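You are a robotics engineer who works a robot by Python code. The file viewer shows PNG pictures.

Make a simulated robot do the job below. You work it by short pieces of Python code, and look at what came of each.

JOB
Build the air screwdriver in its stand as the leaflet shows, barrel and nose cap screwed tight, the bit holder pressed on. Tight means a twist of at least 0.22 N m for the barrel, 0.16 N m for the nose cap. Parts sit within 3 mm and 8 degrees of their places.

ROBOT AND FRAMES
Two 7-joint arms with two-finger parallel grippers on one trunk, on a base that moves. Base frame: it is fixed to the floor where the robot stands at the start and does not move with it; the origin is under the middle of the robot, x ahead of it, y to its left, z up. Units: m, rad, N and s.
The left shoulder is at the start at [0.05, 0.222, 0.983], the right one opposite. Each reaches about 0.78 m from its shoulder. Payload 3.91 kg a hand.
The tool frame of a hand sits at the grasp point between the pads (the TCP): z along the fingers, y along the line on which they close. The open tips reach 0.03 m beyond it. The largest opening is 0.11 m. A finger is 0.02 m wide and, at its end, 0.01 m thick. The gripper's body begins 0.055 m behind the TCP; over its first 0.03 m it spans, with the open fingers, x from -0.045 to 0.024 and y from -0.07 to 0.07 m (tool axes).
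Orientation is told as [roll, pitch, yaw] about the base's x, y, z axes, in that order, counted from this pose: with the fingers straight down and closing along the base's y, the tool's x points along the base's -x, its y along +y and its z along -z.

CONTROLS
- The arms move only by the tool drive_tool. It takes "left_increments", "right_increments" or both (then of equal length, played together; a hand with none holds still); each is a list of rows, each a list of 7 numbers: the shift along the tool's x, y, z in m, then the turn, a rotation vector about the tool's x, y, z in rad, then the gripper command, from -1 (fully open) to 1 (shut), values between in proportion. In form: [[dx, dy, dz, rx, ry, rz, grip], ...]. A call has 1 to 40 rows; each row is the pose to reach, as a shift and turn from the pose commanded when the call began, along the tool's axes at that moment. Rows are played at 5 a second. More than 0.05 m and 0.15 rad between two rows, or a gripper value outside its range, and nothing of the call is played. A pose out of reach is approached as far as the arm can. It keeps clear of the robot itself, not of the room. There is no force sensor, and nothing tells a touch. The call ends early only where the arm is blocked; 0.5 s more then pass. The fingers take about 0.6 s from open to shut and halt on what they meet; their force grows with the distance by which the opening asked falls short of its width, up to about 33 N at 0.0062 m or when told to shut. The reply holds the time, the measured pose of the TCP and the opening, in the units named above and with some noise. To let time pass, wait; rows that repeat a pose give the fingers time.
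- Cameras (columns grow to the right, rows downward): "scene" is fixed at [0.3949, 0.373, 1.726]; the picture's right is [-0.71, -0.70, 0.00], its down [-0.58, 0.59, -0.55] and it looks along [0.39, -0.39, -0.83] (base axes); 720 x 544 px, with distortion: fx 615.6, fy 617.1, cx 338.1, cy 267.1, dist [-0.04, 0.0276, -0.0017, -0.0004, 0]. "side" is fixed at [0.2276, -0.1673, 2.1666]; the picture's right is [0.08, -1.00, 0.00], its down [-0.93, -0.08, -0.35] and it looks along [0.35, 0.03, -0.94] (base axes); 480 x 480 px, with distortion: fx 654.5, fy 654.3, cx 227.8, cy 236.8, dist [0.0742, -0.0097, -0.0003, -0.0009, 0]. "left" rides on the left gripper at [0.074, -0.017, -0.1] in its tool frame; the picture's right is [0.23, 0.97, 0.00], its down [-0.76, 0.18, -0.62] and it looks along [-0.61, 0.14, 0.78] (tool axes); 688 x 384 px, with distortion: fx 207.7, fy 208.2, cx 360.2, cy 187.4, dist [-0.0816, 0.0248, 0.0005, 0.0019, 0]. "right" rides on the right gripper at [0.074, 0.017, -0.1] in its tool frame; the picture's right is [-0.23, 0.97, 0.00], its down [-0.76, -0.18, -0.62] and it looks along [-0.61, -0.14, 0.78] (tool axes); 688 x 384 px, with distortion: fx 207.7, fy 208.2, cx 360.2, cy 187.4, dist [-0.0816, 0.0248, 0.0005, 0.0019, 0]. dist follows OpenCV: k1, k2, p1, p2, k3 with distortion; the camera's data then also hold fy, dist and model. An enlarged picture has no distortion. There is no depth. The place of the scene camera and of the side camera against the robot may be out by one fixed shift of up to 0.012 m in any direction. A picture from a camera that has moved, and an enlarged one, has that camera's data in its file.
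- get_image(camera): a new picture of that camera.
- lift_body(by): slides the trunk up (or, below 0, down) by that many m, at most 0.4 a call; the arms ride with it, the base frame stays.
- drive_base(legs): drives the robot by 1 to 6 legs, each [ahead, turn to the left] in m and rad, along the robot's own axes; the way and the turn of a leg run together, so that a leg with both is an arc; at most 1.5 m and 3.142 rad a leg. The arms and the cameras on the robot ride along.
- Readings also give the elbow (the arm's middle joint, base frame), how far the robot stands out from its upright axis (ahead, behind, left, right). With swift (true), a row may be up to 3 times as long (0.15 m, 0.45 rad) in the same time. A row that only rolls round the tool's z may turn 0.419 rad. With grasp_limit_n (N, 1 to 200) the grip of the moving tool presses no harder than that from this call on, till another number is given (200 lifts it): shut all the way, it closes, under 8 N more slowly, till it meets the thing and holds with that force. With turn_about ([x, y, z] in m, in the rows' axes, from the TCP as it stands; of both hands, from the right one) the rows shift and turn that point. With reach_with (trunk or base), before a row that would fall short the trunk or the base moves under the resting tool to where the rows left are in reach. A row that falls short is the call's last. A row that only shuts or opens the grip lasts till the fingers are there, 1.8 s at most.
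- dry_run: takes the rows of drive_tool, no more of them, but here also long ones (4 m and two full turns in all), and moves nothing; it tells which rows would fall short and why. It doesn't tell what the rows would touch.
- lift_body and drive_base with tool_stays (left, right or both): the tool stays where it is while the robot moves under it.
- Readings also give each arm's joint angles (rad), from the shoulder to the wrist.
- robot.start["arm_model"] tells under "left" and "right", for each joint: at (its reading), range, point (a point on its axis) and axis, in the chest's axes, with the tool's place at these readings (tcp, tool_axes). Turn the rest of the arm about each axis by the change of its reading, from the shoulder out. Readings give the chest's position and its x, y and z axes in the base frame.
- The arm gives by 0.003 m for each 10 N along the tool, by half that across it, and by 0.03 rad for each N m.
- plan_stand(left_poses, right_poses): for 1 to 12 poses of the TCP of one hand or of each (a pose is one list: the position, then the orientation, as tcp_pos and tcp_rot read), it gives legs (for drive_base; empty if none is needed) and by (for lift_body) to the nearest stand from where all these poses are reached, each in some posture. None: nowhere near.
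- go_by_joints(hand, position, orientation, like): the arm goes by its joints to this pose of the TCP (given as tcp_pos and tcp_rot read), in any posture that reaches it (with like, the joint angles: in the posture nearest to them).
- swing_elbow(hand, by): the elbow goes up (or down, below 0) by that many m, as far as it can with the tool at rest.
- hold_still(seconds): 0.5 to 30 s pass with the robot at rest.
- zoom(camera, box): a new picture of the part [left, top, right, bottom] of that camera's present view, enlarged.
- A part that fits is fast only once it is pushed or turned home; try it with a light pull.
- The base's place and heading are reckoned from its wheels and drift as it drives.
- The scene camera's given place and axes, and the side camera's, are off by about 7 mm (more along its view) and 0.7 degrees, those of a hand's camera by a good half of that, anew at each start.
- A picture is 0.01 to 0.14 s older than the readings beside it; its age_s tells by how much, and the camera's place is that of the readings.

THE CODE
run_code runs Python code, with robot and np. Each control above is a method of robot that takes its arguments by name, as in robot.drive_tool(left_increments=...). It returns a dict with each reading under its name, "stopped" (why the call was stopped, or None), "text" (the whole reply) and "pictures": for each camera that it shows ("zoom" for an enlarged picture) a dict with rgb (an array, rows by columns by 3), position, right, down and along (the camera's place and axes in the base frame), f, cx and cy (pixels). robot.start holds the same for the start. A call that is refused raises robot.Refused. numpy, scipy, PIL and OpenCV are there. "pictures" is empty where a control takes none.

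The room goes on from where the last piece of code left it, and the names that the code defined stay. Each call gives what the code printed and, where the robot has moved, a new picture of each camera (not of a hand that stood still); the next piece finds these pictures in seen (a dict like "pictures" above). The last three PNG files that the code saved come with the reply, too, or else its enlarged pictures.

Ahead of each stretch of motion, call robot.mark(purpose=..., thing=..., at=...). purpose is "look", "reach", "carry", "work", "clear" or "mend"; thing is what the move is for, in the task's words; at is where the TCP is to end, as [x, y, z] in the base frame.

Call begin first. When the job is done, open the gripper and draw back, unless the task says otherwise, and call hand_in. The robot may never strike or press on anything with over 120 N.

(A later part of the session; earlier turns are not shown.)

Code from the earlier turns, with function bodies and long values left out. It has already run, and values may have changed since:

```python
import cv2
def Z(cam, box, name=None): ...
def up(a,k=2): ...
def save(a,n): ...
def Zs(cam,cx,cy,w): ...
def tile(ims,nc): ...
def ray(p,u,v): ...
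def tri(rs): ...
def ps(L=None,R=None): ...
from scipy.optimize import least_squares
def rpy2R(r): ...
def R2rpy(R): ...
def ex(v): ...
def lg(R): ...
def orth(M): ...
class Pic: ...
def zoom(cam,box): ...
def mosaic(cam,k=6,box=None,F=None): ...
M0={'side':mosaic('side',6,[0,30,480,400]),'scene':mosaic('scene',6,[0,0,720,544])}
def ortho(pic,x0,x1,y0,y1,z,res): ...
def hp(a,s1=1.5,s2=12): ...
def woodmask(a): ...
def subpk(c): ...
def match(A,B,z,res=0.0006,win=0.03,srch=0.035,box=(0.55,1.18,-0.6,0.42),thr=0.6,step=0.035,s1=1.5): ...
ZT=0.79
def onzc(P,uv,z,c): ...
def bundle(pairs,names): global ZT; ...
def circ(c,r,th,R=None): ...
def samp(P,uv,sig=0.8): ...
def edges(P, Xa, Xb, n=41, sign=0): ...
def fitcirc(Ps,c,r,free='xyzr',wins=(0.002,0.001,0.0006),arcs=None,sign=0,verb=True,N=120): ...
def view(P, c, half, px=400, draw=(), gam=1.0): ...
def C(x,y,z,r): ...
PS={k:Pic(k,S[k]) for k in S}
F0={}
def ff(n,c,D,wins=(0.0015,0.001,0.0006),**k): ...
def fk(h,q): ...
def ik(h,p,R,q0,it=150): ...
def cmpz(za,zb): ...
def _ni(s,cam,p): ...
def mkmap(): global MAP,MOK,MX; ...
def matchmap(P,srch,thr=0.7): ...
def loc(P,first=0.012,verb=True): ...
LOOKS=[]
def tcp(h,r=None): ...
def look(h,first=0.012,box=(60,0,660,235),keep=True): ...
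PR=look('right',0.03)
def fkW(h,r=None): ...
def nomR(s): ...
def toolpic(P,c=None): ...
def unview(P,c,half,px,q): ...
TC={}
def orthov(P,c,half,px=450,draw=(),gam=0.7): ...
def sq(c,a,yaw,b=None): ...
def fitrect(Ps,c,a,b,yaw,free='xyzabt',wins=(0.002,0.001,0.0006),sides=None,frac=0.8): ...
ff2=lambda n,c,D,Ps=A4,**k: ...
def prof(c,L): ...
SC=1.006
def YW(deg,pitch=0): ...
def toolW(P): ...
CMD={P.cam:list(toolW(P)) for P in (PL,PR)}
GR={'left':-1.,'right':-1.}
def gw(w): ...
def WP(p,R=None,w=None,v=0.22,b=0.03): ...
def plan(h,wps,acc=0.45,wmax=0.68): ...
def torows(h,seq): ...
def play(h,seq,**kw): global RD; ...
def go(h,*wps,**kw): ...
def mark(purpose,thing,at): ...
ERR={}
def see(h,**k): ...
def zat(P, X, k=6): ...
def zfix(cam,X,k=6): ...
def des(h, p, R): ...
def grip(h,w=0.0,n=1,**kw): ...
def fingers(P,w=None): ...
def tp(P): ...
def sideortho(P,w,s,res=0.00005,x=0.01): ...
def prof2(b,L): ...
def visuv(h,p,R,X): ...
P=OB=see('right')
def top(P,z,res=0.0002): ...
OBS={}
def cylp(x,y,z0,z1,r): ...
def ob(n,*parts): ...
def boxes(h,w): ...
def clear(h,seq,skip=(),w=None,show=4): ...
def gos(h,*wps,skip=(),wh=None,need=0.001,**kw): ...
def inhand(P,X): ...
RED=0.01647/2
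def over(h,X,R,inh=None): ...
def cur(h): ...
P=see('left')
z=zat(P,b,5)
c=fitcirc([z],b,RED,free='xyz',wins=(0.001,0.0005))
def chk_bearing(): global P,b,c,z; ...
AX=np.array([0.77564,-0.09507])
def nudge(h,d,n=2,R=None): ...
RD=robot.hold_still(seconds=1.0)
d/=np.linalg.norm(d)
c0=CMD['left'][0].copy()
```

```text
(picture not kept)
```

```python
x=F0['b2']
Pb=[Q for Q in LOOKS if Q.cam=='left'][2]
def zrings(c,r,zs): return [C(c[0],c[1],zz,r) for zz in zs]
z6=zat(P,c[:3],6);zb2=zat(P,x[:3],6)
ims=[view(zb2,x[:3]-[0,0,0.005],0.016,520,zrings(x,0.00995,[0.7775,0.770,0.768]),0.6),
     view(Pb,x[:3]-[0,0,0.005],0.016,520,zrings(x,0.00995,[0.7775,0.770,0.768]),0.6),
     view(z6,c[:3]-[0,0,0.003],0.010,520,zrings(c,0.0043,[c[2]-0.0008,c[2]-0.008,c[2]-0.010]),0.6)]
r0=F0['front']
ims+=[view(Q,r0[:3],0.016,520,zrings(r0,0.0103,[0.769,0.768,0.766])+zrings(r0,0.0044,[0.768,0.760]),0.7) for Q in(M0['scene'],PR)]
ims+=[view(LOOKS[3],[0.7577,-0.4356,0.8215],0.016,520,zrings([0.7577,-0.4356],0.0103,[0.8205,0.8195,0.8175]),0.7)]
save(tile(ims,3),'a.png')
save(np.hstack([view(M0['side'],PS['side'].onz(np.array(u,float),0.9),0.022,600) for u in [(371.5,93),(340.5,90),(364.5,121)]]),'b.png')
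```

```text
at 31 s; pictures: a.png, b.png
```

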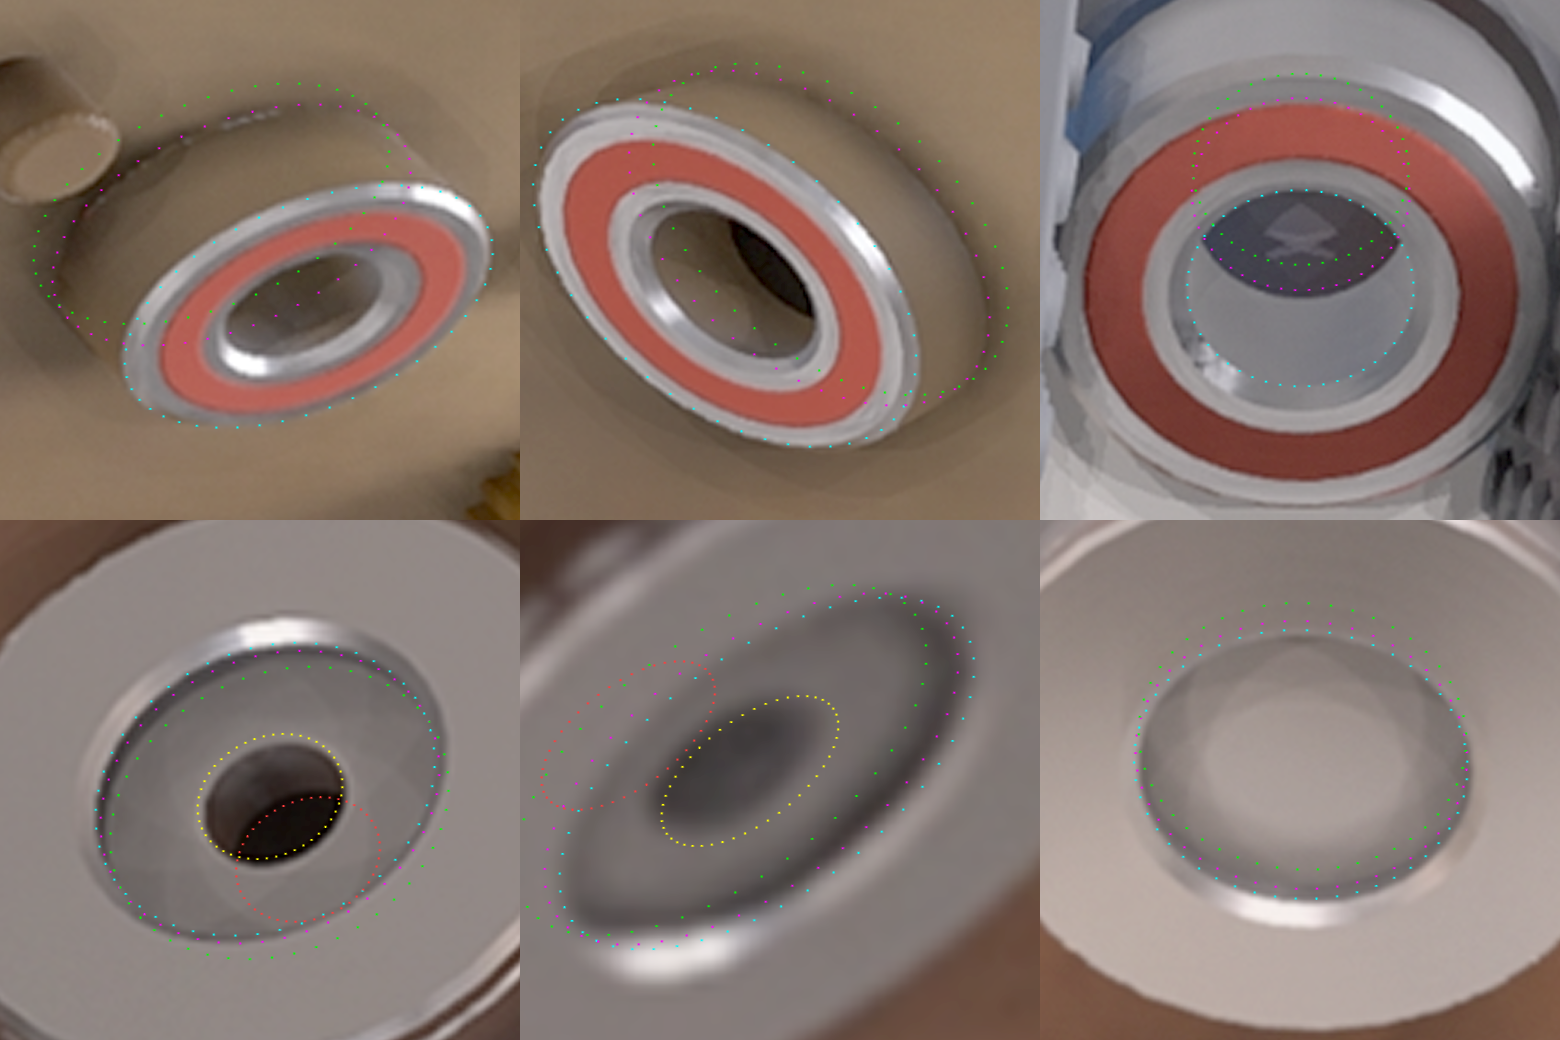

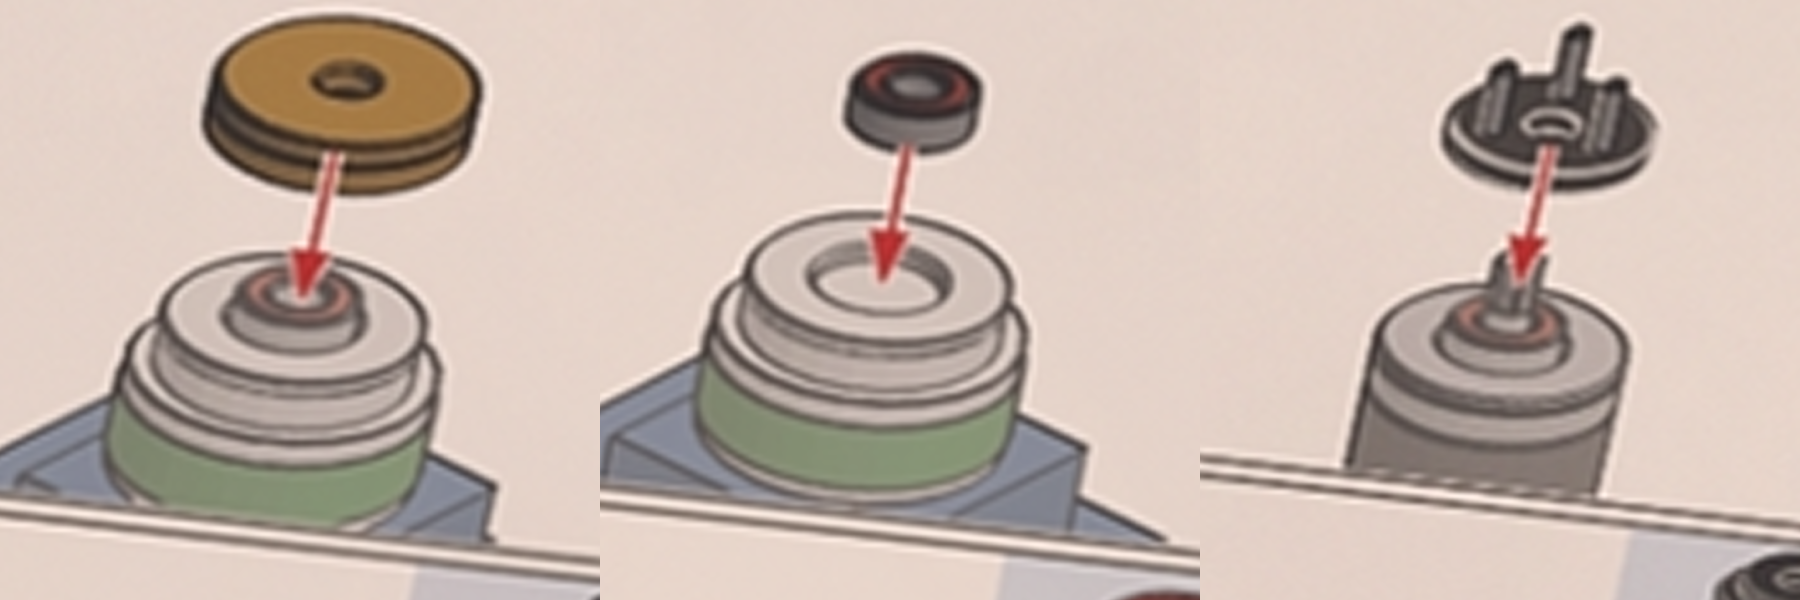

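```python
mark('clear','first bearing',toolW(P)[0])
grip('left',0.026)
P=see('left');z=zat(P,c[:3],5)
def findred(z,c0,dz=(-0.005,0.002)):
    # red seal: centre from its colour, then the circle fit with free height
    u=z.proj(c0);f=z.rgb.astype(float);m=(f[...,0]>1.7*f[...,1])&(f[...,0]>1.9*f[...,2])&(f[...,0]>40)
    yy,xx=np.mgrid[:m.shape[0],:m.shape[1]];s=np.linalg.norm(z.proj(np.asarray(c0)+z.pose()[1][:,0]*0.014)-u);m&=np.hypot(xx-u[0],yy-u[1])<s
    m=cv2.morphologyEx(m.astype(np.uint8),cv2.MORPH_OPEN,np.ones((5,5)));pts=cv2.convexHull(cv2.findNonZero(m))[:,0].astype(float)
    o=least_squares(lambda v:(np.linalg.norm(z.onz(pts,v[2])[:,:2]-v[:2],axis=1)-RED)*1000,np.array(c0,float),loss='soft_l1',f_scale=0.2,x_scale=0.001)
    return fitcirc([z],o.x,RED,free='xyz',wins=(0.0008,0.0005))
c=findred(z,c[:3]);zr=zat(OB,c[:3],4)
dr=[C(*c),C(*AX,0.8355,0.0113),C(*AX,0.8355,0.0204)]
save(tile([view(Q,c[:3],0.022,450,dr) for Q in (z,zr)],2),'a.png')
```

```text
left 1 rows t 31.3 cmd [775.9 -93.4 868.4] fk-cmd [ 5.9 -1.6 -2. ] [-1.  1. -7.] w 0.0264 q [ 1.77  0.1  -1.9   1.53  1.79 -1.28  1.42] chest z 1.0827
["left joints allow a turn about the tool's z of: [4.363, -1.571]"]
loc left 194 mad 0.055 extra [ 4.97 -3.14 -3.78  0.98  1.39 -1.2 ] sd [0.03 0.04 0.02 0.18 0.1  0.05]
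  true [775.4  -94.68 868.68] [-0.05 -0.   -2.02] true-cmd [-0.52 -1.28  0.28] [-0.9 -0.  -0.3] true-fk [-6.4   0.37  2.3 ] [ 0.2 -0.9  6.2]
  c [775.55 -95.29 840.66] D 16.47 mad 0.036 120
at 31 s; pictures: scene, left, side, a.png
```

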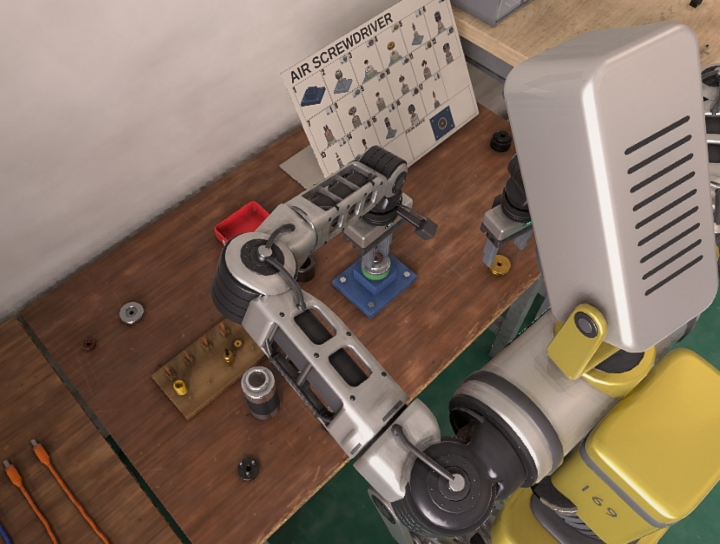

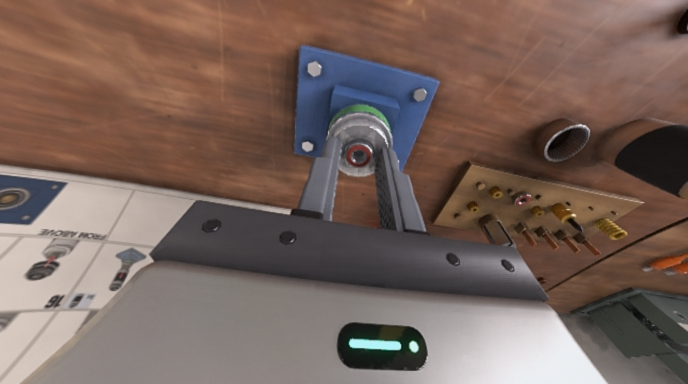

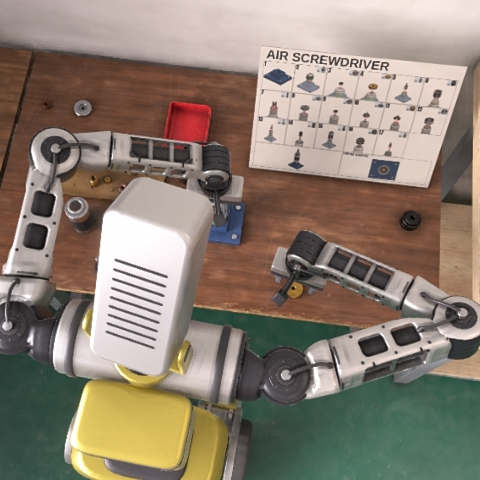

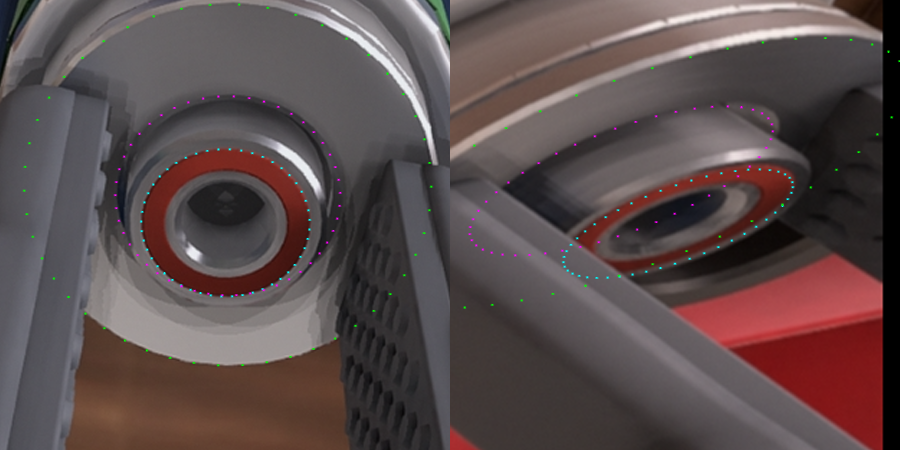

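```python
p,R=toolW(P);w=P.w/2
T0=lambda x,y,z:p+R@np.array([x,y,z])/SC
zr=zat(OB,T0(0.01,-w,0.03),6);z1=zat(P,T0(0.01,0,0.03),6)
zr2=zat(OB,T0(0.0,w,0.03),6)
def fing(zt,x0=0.01): return [[T0(-x0,s*w,0.015),T0(-x0,s*w,zt),T0(x0,s*w,zt),T0(x0,s*w,0.015),T0(x0,s*w,zt),T0(x0,s*(w+.003),zt),T0(x0,s*(w+.003),0.015)] for s in(-1,1)]
ims=[view(zr,T0(0.005,-w,0.03),0.014,700,fing(0.03)+fing(0.0332),0.6),view(zr2,T0(0.0,w,0.03),0.014,700,fing(0.03)+fing(0.0332),0.6),view(z1,T0(0.005,0,0.03),0.02,700,fing(0.03)+fing(0.0332),0.6)]
zs=zfix('scene',T0(0,0,0.03));ims.append(view(zs,T0(0.0,0,0.03),0.025,700,fing(0.03)+fing(0.0332),0.6))
save(tile(ims,2),'a.png')
```

```text
at 31 s; pictures: a.png
```

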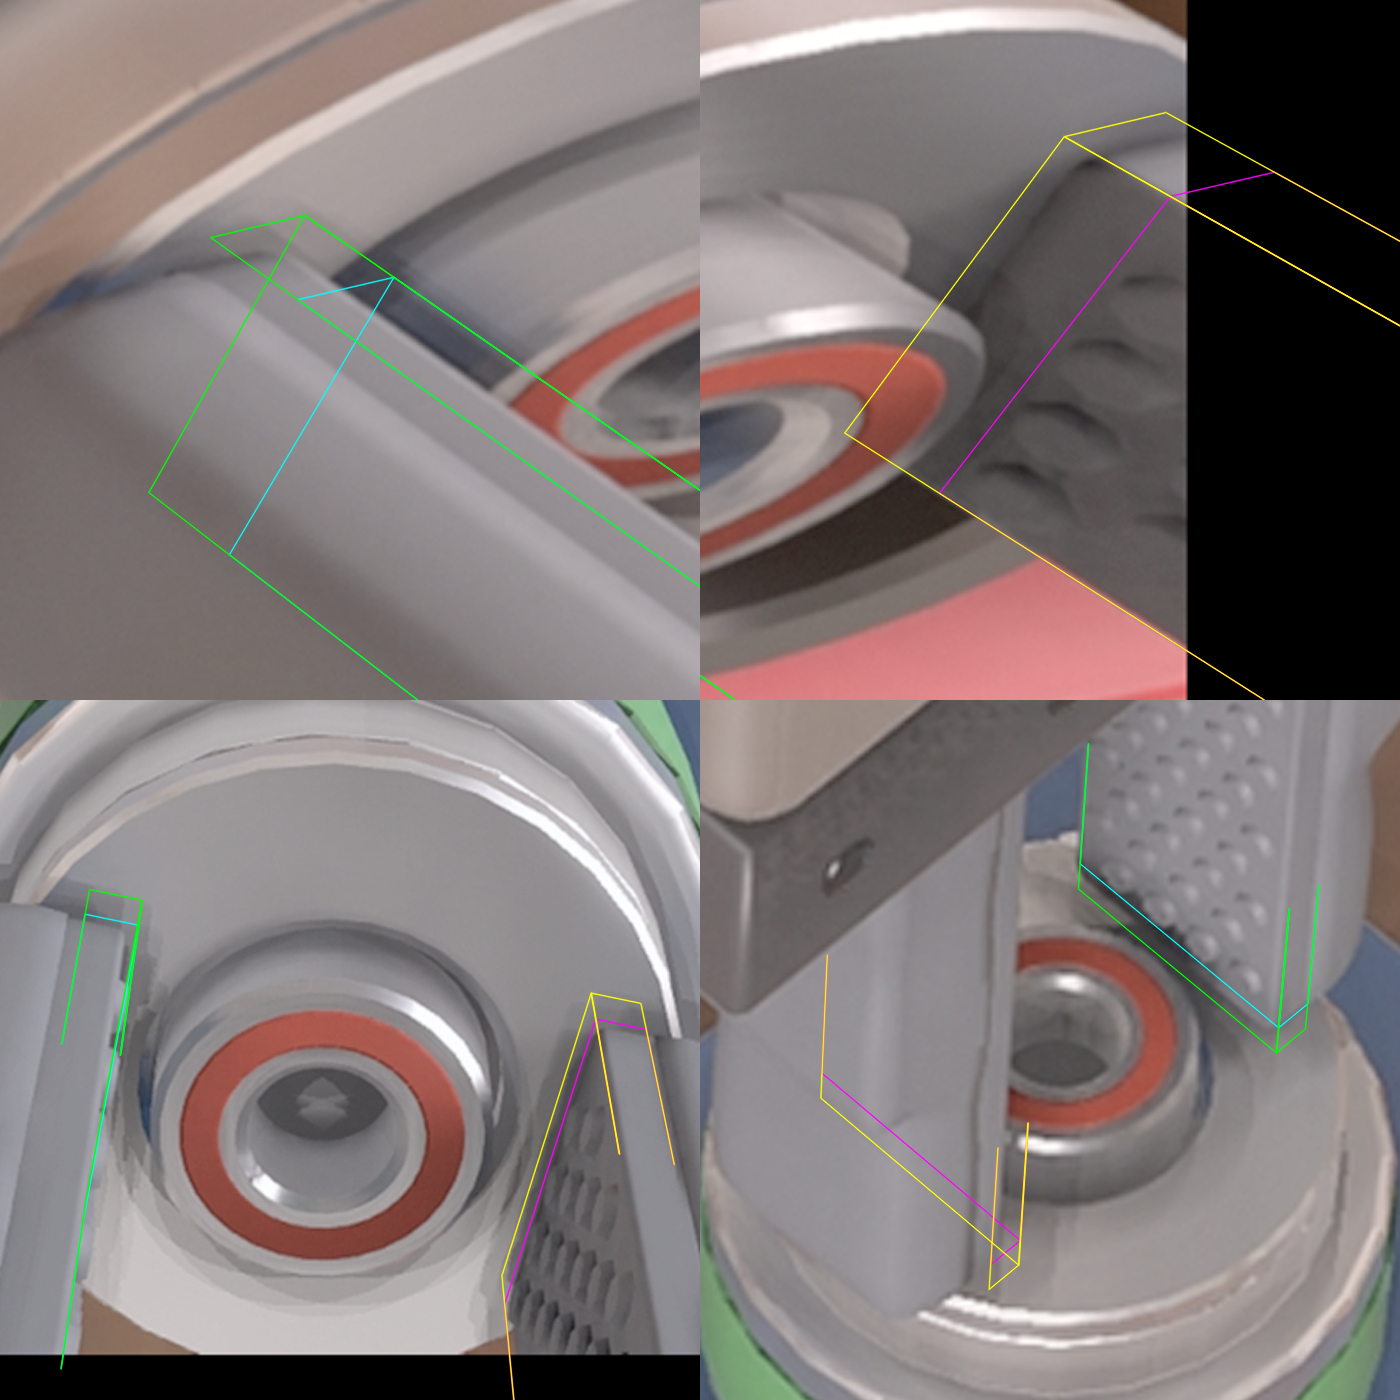

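```python
a=[zr.ray(unview(zr,T0(0.005,-w,0.03),0.014,700,(285,250))),z1.ray(unview(z1,T0(0.005,0,0.03),0.02,700,(126,225))),zs.ray(unview(zs,T0(0,0,0.03),0.025,700,(572,328)))]
b_=[zr2.ray(unview(zr2,T0(0,w,0.03),0.014,700,(385,160))),z1.ray(unview(z1,T0(0.005,0,0.03),0.02,700,(600,327))),zs.ray(unview(zs,T0(0,0,0.03),0.025,700,(297,562)))]
for rr in(a,b_):
    X,e=tri(rr);print(((X-p)@R*SC*1000).round(2),np.round(np.array(e)*1000,2))
# scale check from all free poses so far
for h in('left','right'):
    L=[Q for Q in LOOKS if Q.cam==h]
    A=np.array([toolW(Q)[0] for Q in L]);B=np.array([Q.fk[0] for Q in L]);Cc=np.array([Q.cmd[0] for Q in L])
    for nm,D in(('fk',B),('cmd',(Cc-Cc[0])*SC)):
        a0,d0=A-A.mean(0),D-D.mean(0);U,s_,V=np.linalg.svd(a0.T@d0);print(h,nm,'scale',s_.sum()/(a0**2).sum(),'rot',lg((U@V).T)*1000)
save(np.zeros((8,8,3),np.uint8),'a.png')
```

```text
[  8.67 -13.97  32.53] [0.12 0.16 0.18]
[ 8.49 14.18 32.9 ] [0.12 0.32 0.39]
left fk scale 1.0038200350798077 rot [-1.4915 -0.3333 -3.5686]
left cmd scale 1.0029937363774182 rot [ 1.7414 -0.1824  3.1542]
right fk scale 1.005112624126182 rot [ 0.8408  0.8077 -5.767 ]
right cmd scale 1.0044726444995187 rot [-2.4235  1.0334 -3.1098]
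at 31 s; pictures: a.png
```

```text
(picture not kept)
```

```python
SC=1.004
def shiftTC(h,o):
    o=np.array(o)/1000; TC[h]=(TC[h][0]-o,TC[h][1]); CMD[h][0]=CMD[h][0]+CMD[h][1]@o; print(h,TC[h][0])
shiftTC('left',[-1.4,0.1,3.2])
OB2=see('right',keep=False)
p,R=toolW(OB2);w=OB2.w/2
zs=zfix('scene',T0(0,0,0.03));zd=zfix('side',T0(0,0,0.03));z1=zat(OB2,T0(0.01,0,0.03),3)
ims=[view(Q,T0(0.01,s*w,0.03),0.012,450,fing(0.03),0.6) for s in(-1,1) for Q in(z1,zs,zd)]
save(tile(ims,3),'a.png')
```

```text
left [ 0.0729 -0.0159 -0.1007]
loc right 108 mad 0.054 extra [ 1.07 -4.   -5.43 -0.37 -1.24 -1.09] sd [0.05 0.07 0.02 0.33 0.2  0.09]
  true [ 631.1  -279.28  833.97] [  0.03   0.05 -15.1 ] true-cmd [-0.56 -0.06 -1.03] [ 0.7  0.8 -1.8] true-fk [-5.17  1.03  2.13] [1.2 2.  3. ]
at 31 s; pictures: a.png
```

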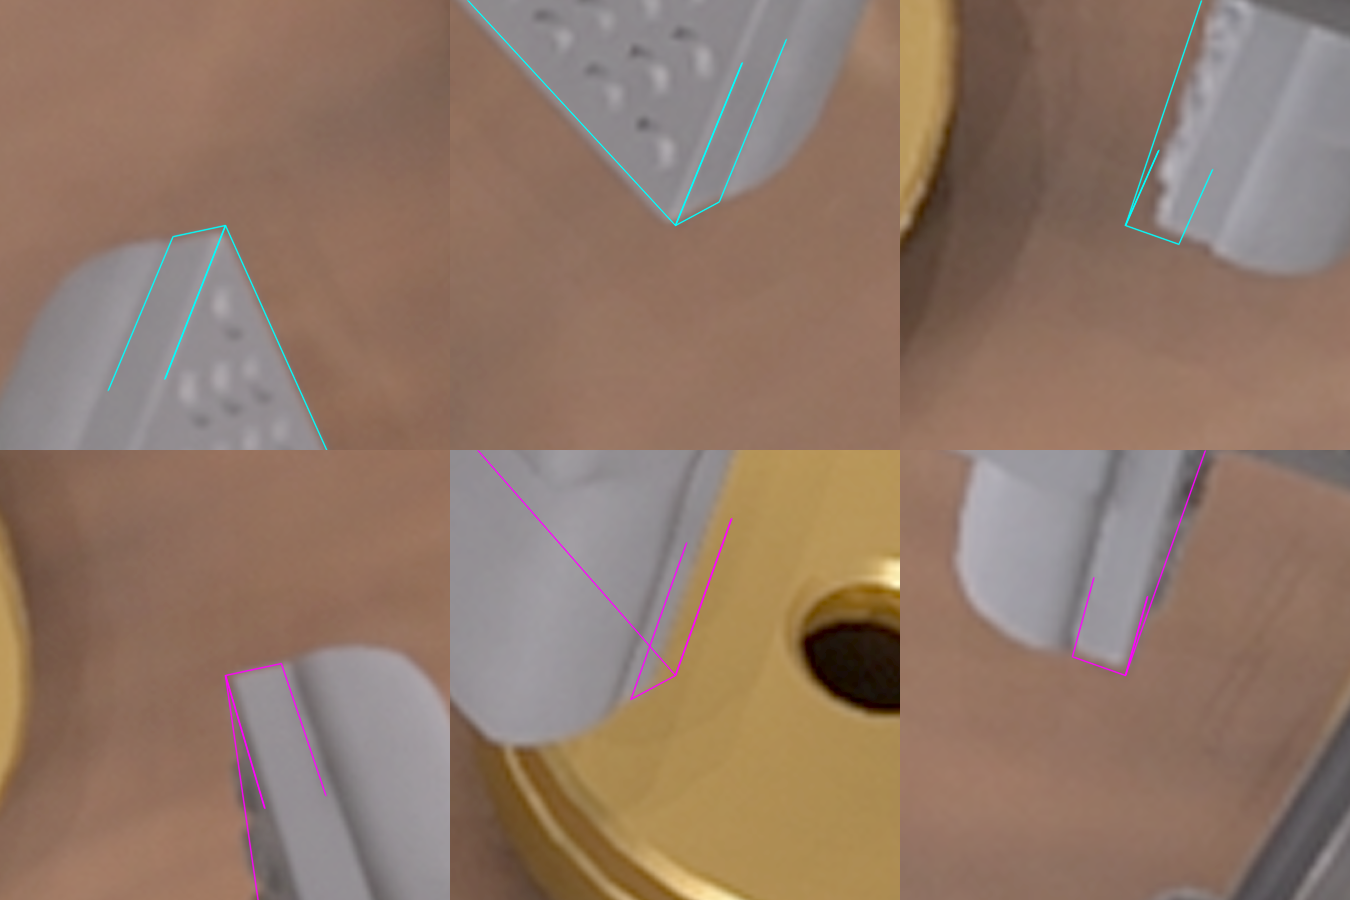

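```python
cl={-1:[(220,233),(222,223),(256,221)],1:[(228,227),(197,236),(225,217)]}
XX=[]
for s in(-1,1):
    X,e=tri([Q.ray(unview(Q,T0(0.01,s*w,0.03),0.012,450,q)) for Q,q in zip((z1,zs,zd),cl[s])]);XX.append((X-p)@R*SC*1000);print(XX[-1].round(2),np.round(np.array(e)*1000,2),w*1000)
m=np.mean(XX,0);shiftTC('right',[m[0]-10,m[1],m[2]+0.5-30]);OB=OB2
for Q in (P,OB): 
    p_,R_=toolW(Q);ERR[Q.cam]=(p_-CMD[Q.cam][0],lg(R_@CMD[Q.cam][1].T));print(ERR[Q.cam])
x=F0['rotor']
for yw in(0,-20,-35,-50,-65):
    print(yw,visuv('left',[x[0],x[1],0.89],YW(yw),[[*AX,0.84],[*AX,0.87]]).round(0).tolist())
    clear('left',[(np.array([x[0],x[1],0.835]),YW(yw),gw(0.036))],skip=['rotor'],w=0.036,show=3) if 0 else None
save(np.zeros((8,8,3),np.uint8),'a.png')
```

```text
[  8.55 -32.87  32.42] [0.16 0.22 0.08] 31.35
[ 8.75 31.61 32.44] [0.1  0.03 0.11] 31.35
right [ 0.0762  0.0236 -0.104 ]
(array([-0.0004, -0.0013,  0.0001]), array([-0.0009, -0.    , -0.0003]))
(array([-0.0006, -0.0001, -0.001 ]), array([ 0.0007,  0.0008, -0.0018]))
0 [[-1259.0, -1204.0], [-8600.0, -6563.0]]
-20 [[-81.0, -11.0], [-401.0, -90.0]]
-35 [[60.0, 120.0], [-16.0, 134.0]]
-50 [[126.0, 183.0], [93.0, 204.0]]
-65 [[177.0, 223.0], [157.0, 245.0]]
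at 31 s; pictures: a.png
```

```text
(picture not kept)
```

```python
ob('stack',(775.5,-95,760,802,38),(775.5,-95,802,826,25),(775.5,-95,826,835.5,21),(775.5,-95,835,840.7,10))
x=F0['rotor'];tgt=np.array([x[0],x[1],0.888]);c0=CMD['left'][0]
mark('reach','rotor',tgt)
gos('left',WP(c0+[0,0,0.036],v=0.15,b=0.02),WP(tgt+[-0.004,-0.008,0.010],YW(-50),0.038,b=0.01),WP(tgt),skip=['stack'])
OL=see('left')
zl=zat(OL,[*AX,0.84],4);zs=zfix('scene',[*AX,0.84]);zr=zat(OB,[*AX,0.84],4)
c=fitcirc([zl,zs,zr],[0.77555,-0.09529,0.84066],RED,free='xyz',wins=(0.0008,0.0005))
c2=fitcirc([zl,zs,zr],[*AX,0.8355],0.0204,free='xyzr',wins=(0.0008,0.0005),arcs='near')
save(tile([view(Q,c[:3],0.028,450,[C(*c),C(*c2)]) for Q in (zl,zs,zr)],3),'a.png')
```

```text
clearance [('rotor', 16.9, 'tip', 8), ('v3', 59.5, 'tip', 9), ('g3', 77.9, 'tip', 9), ('cyl', 78.2, 'tip', 5)]
left 10 rows t 33.9 cmd [882.7 110.8 888. ] fk-cmd [ 5.9 -2.   1. ] [ 1. -3. -9.] w 0.0374 q [ 1.77  0.62 -1.89  1.5   1.75 -1.39  0.06] chest z 1.0841
["left joints allow a turn about the tool's z of: [2.967, -2.967]"]
loc left 220 mad 0.046 extra [-2.27 -4.05 -2.36  1.65  0.78 -1.11] sd [0.02 0.03 0.01 0.09 0.05 0.03]
  true [882.86 110.61 887.29] [  0.09  -0.04 -50.17] true-cmd [ 0.12 -0.2  -0.71] [ 0.4 -1.7 -3. ] true-fk [-5.79  1.77 -1.67] [-1.   1.4  5.6]
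  c [775.46 -95.13 840.92] D 16.47 mad 0.108 352
  c [775.27 -95.3  835.42] D 40.93 mad 0.115 311
at 34 s; pictures: scene, left, side, a.png
```

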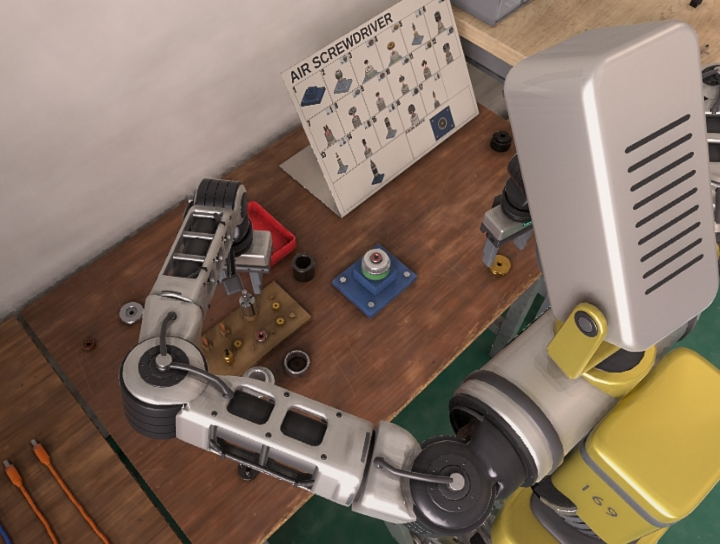

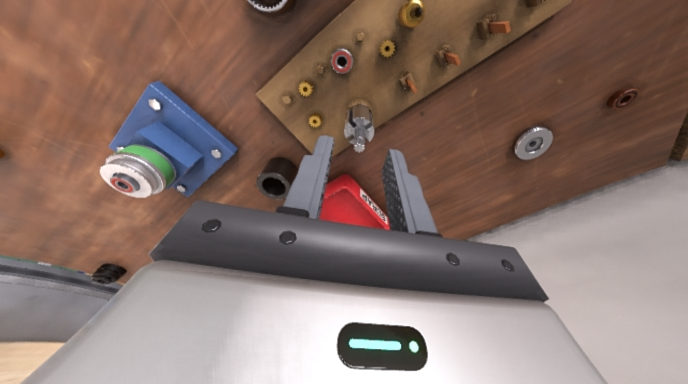

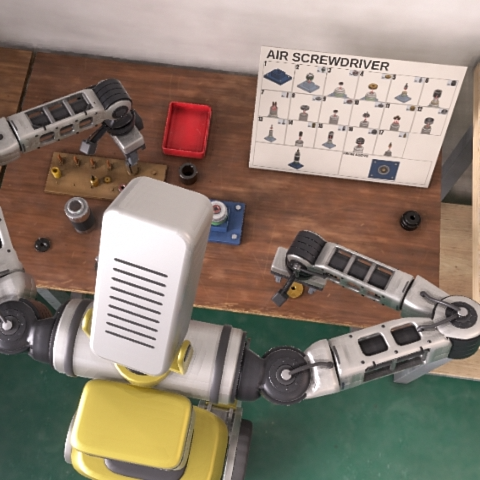

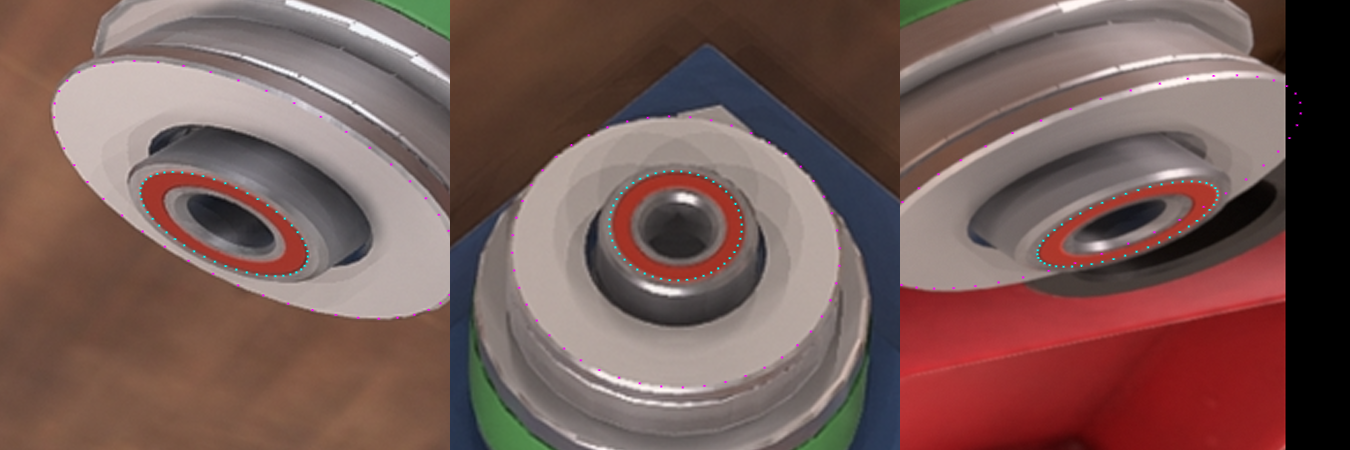

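```python
AX=np.array([0.7755,-0.0952])
x=F0['brass'];z=zat(OB,x[:3],5);zs=zfix('scene',x[:3]);zd=zfix('side',x[:3])
h1=fitcirc([z,zd],[x[0],x[1],0.770],0.0055,free='xyr',wins=(0.0008,0.0005))
h2=fitcirc([z,zd,M0['scene']],[x[0],x[1],0.770],0.0202,wins=(0.0008,0.0005))
assert np.linalg.norm(h1[:2]-x[:2])<0.001
p1,R1=des('right',[h1[0],h1[1],ZT+0.002+0.03],cur('right'))
mark('reach','brass rear plate',p1)
gos('right',WP(p1,v=0.1),skip=['brass'])
grip('right',0,grasp_limit_n=15)
P=see('right');z=zat(P,x[:3],4)
h1=fitcirc([z],[x[0],x[1],0.770],h1[3],free='xyr',wins=(0.001,0.0005));INH=inhand(P,h1[:3]);RB=h1[3]
save(view(z,h1[:3],0.035,500,[C(*h1),C(h1[0],h1[1],0.770,0.0202)]+fingers(P)),'a.png')
```

```text
c [ 632.16 -279.61  770.  ] D 10.36 mad 0.096 170
  c [ 631.91 -279.58  769.84] D 40.34 mad 0.08 294
  clearance [('leaflet', 241.0, 'body', 3)]
right 4 rows t 35.1 cmd [ 632.7 -279.6  793. ] fk-cmd [ 2.9 -1.9  0.4] [-1. -1. -4.] w 0.0627 q [ 1.57  1.14 -2.01  2.35 -1.88  1.26 -1.72] chest z 1.0841
["right joints allow a turn about the tool's z of: [4.712, -1.222]"]
right 1 rows t 36.7 cmd [ 632.7 -279.6  793. ] fk-cmd [ 2.7 -1.9 -0.1] [-1. -0. -4.] w 0.0415 q [ 1.57  1.14 -2.01  2.35 -1.89  1.26 -1.72] chest z 1.0841
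["right joints allow a turn about the tool's z of: [4.712, -1.222]"]
loc right 58 mad 0.079 extra [ 0.93 -4.08 -4.96 -0.23  2.28 -1.01] sd [0.15 0.17 0.04 1.   0.67 0.19]
  true [ 632.3  -280.43  792.06] [  0.13  -0.01 -15.02] true-cmd [-0.44 -0.87 -0.94] [ 2.1 -0.8 -0.4] true-fk [-3.12  1.08 -0.81] [ 3.2 -0.3  4. ]
  c [ 631.82 -279.47  770.  ] D 9.54 mad 0.13 88
  in hand [ 0.71  0.76 22.06]
at 37 s; pictures: scene, right, side, a.png
```

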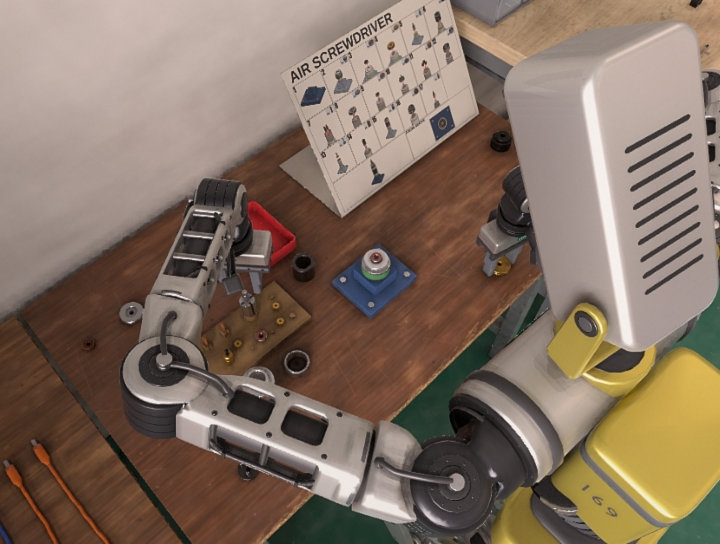

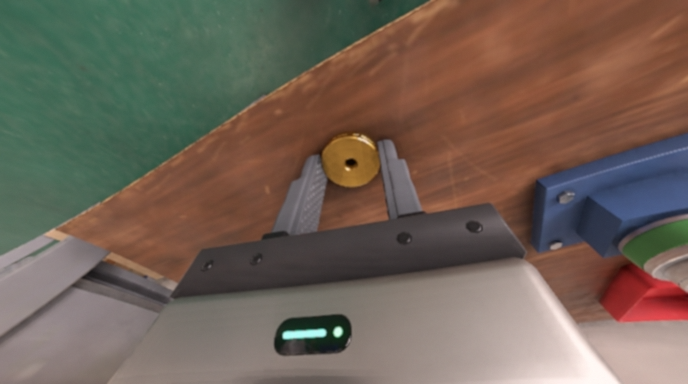

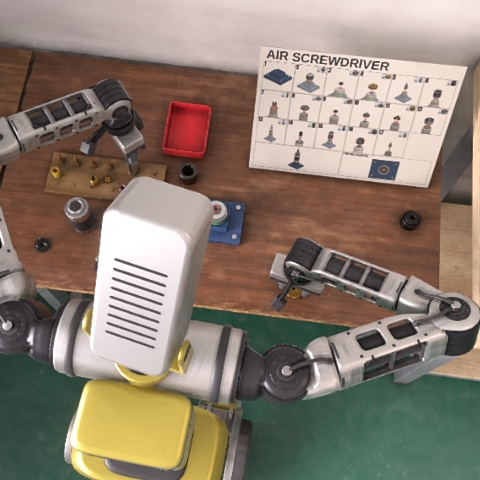

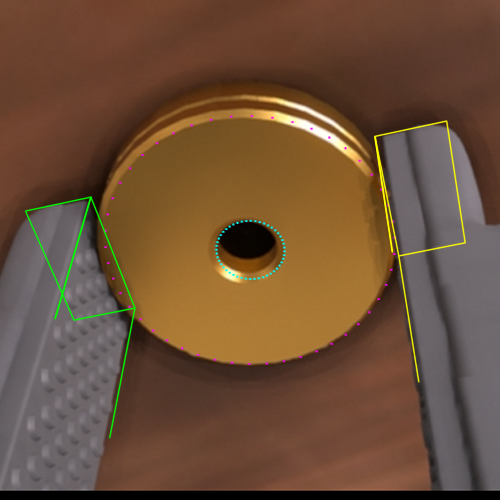

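```python
RB=0.02017
h1=fitcirc([z],[0.6319,-0.2801,0.7699],RB,free='xy',wins=(0.001,0.0005),arcs=(115,215,-65,35));INH=inhand(P,h1[:3])
p1,R1=over('right',[*AX,0.8407+0.004+0.010],YW(-12));c0=CMD['right'][0]
mark('carry','brass rear plate',p1-[0,0,0.009])
gos('right',WP(c0+[0.01,0.012,0.10],v=0.2,b=0.06),WP(p1+[0,0,0.018],R1,b=0.016),WP(p1,v=0.07),skip=['brass'],wh=0.042);del OBS['brass']
P=see('right');p,R=toolW(P);b=p+R@INH;print(b)
z=zat(P,b,4);zl=zat(OL,b-[0,0,0.008],4);zs=zfix('scene',b)
h1=fitcirc([z],b,RB,free='xy',wins=(0.001,0.0005),arcs=(115,215,-65,35))
dr=[C(*b,RB),C(*(b-[0,0,0.0095]),0.0209),C(*AX,0.8355,0.0204),C(*AX,0.840,0.01)]
save(tile([view(Q,b-[0,0,0.008],0.033,500,dr) for Q in (z,zl,zs)],3),'a.png')
```

```text
c [ 631.82 -280.08  769.9 ] D 40.34 mad 0.069 120
  in hand [ 0.55  0.16 22.16]
  clearance [('stack', 11.8, 'tip', 10), ('cyl', 95.4, 'tip', 10), ('g3', 160.3, 'tip', 10), ('g2', 164.7, 'tip', 10)]
right 11 rows t 39.3 cmd [776.4 -94.6 877.8] fk-cmd [ 3.2  0.6 -0.1] [-1. -0. -2.] w 0.0415 q [ 1.69  0.34 -1.78  1.71 -1.48  1.4  -1.69] chest z 1.0869
["right joints allow a turn about the tool's z of: [4.712, -1.222]"]
loc right 262 mad 0.038 extra [-0.08 -4.73 -5.21 -1.17 -0.81 -1.59] sd [0.02 0.03 0.01 0.09 0.04 0.02]
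  true [774.96 -93.29 876.51] [ -0.09   0.09 -12.02] true-cmd [-1.49  1.32 -1.3 ] [ 0.8  1.1 -0.7] true-fk [-4.73  0.72 -1.23] [1.9 1.1 1.6]
[ 0.7744 -0.093   0.8543]
  c [774.38 -93.13 854.35] D 40.34 mad 0.103 119
at 39 s; pictures: scene, right, side, a.png
```

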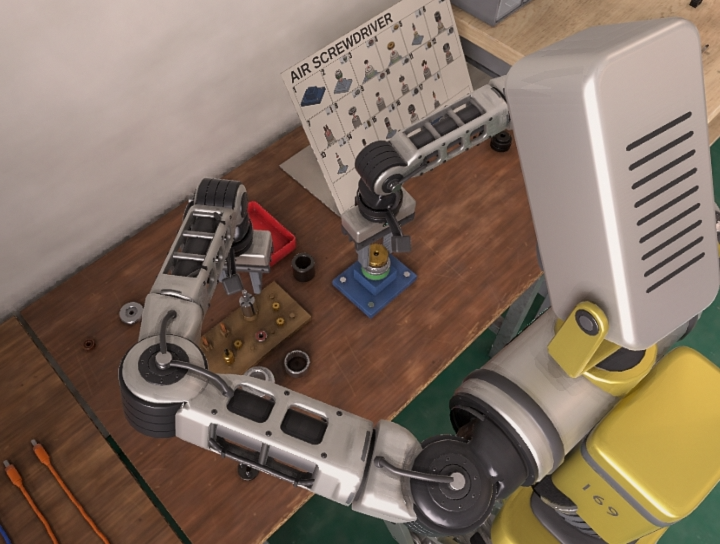

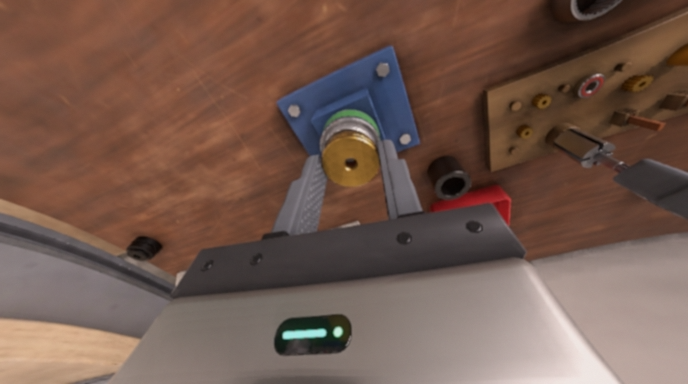

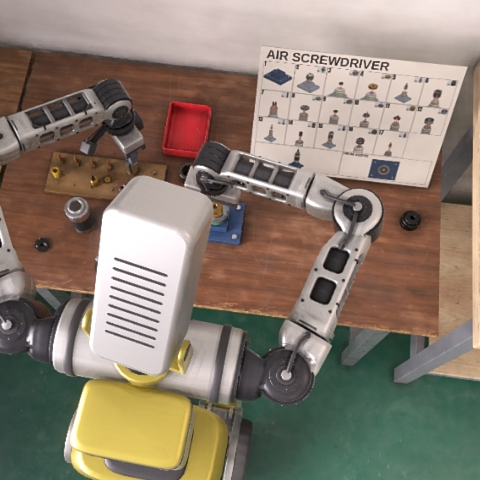

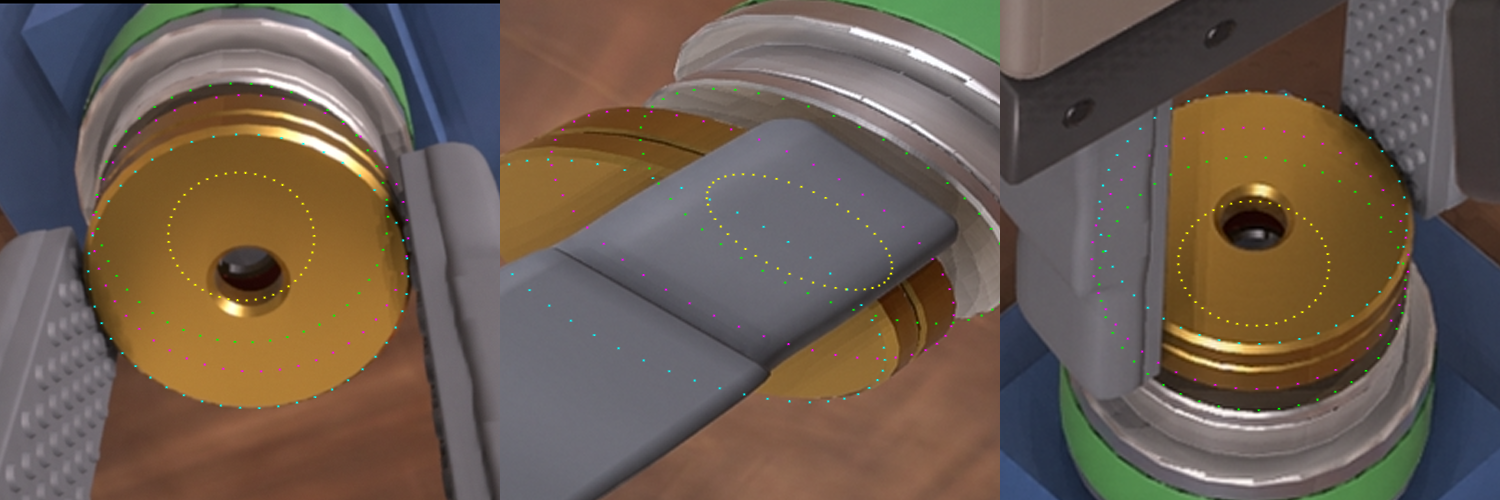

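```python
def insert(h,X,first=0.0015,v=0.02,R=None,inh=None):
    # sideways correction first, then straight down, to bring the held point to X
    R=cur(h) if R is None else R
    p1,R1=over(h,X,R,inh);c0=CMD[h][0];a=np.r_[p1[:2],c0[2]-first]
    n=max(1,int(np.ceil((a[2]-p1[2])/(v*0.2))))
    return play(h,[(a,R1,GR[h])]+[(a+(p1-a)*(k/n)**1.3,R1,GR[h]) for k in range(1,n+1)])
def held(h):
    P=see(h);p,R=toolW(P);b=p+R@INH;print('  held point',(b*1000).round(2));return P,b
INH=inhand(P,h1[:3])
insert('right',[*AX,0.8452])
P,b=held('right')
z=zat(P,b,4);zl=zat(OL,b-[0,0,0.008],4)
h1=fitcirc([z],b,RB,free='xy',wins=(0.001,0.0005),arcs=(115,215,-65,35))
dr=[C(*b,RB),C(*(b-[0,0,0.0095]),0.0209),C(*AX,0.8355,0.0204)]
save(tile([view(Q,b-[0,0,0.005],0.033,450,dr) for Q in (z,zl)],2),'a.png')
```

```text
in hand [ 0.57  0.08 22.16]
right 3 rows t 40.5 cmd [777.6 -96.7 868.7] fk-cmd [3.6 0.4 0.9] [ 0. -1. -3.] w 0.0415 q [ 1.68  0.34 -1.79  1.7  -1.5   1.38 -1.69] chest z 1.087
["right joints allow a turn about the tool's z of: [4.712, -1.222]"]
loc right 257 mad 0.039 extra [ 1.05 -6.41 -4.7   0.19 -0.32 -1.04] sd [0.02 0.02 0.01 0.09 0.04 0.02]
  true [776.6  -95.98 868.09] [ -0.03   0.05 -12.06] true-cmd [-0.97  0.7  -0.57] [ 1.8  0.2 -1.5] true-fk [-4.62  0.33 -1.48] [1.6 1.5 1.8]
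  held point [776.03 -95.79 845.93]
  c [775.87 -95.7  845.93] D 40.34 mad 0.197 119
at 40 s; pictures: scene, right, side, a.png
```

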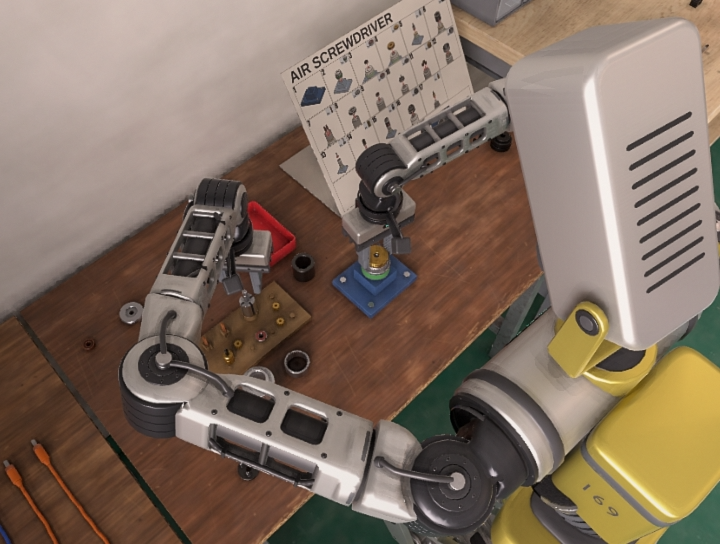

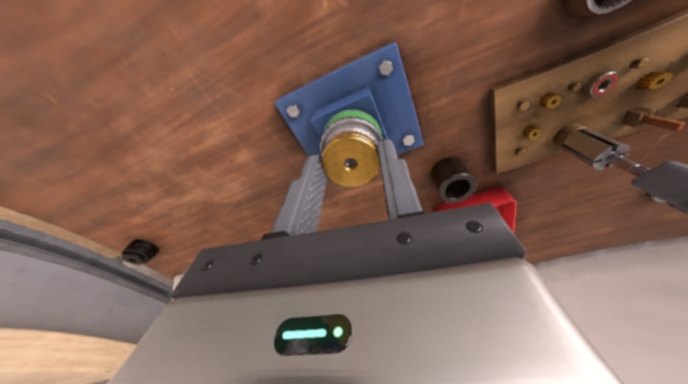

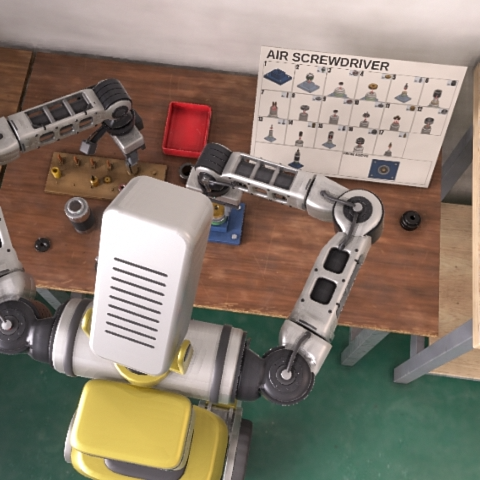

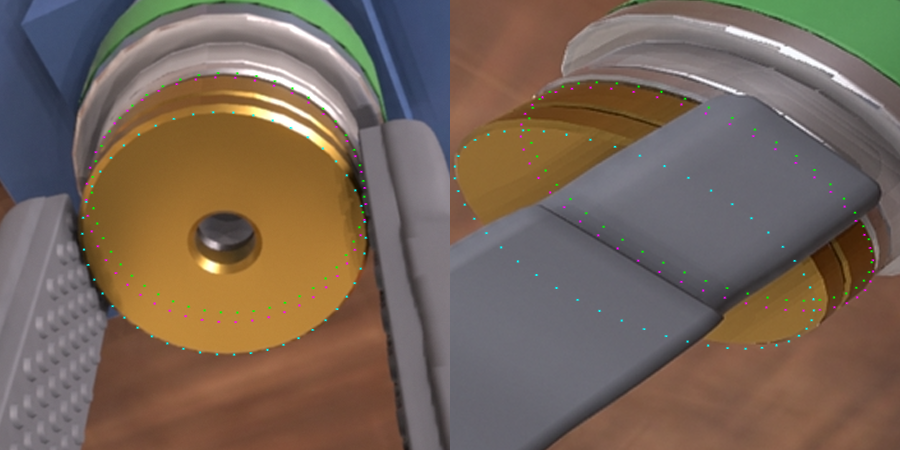

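```python
from matplotlib.path import Path as MP
```

```text
Traceback (most recent call last):
  File "code54", line 2, in <module>
    from matplotlib.path import Path as MP
ModuleNotFoundError: No module named 'matplotlib'
at 40 s; pictures: none, as the robot has not moved
```

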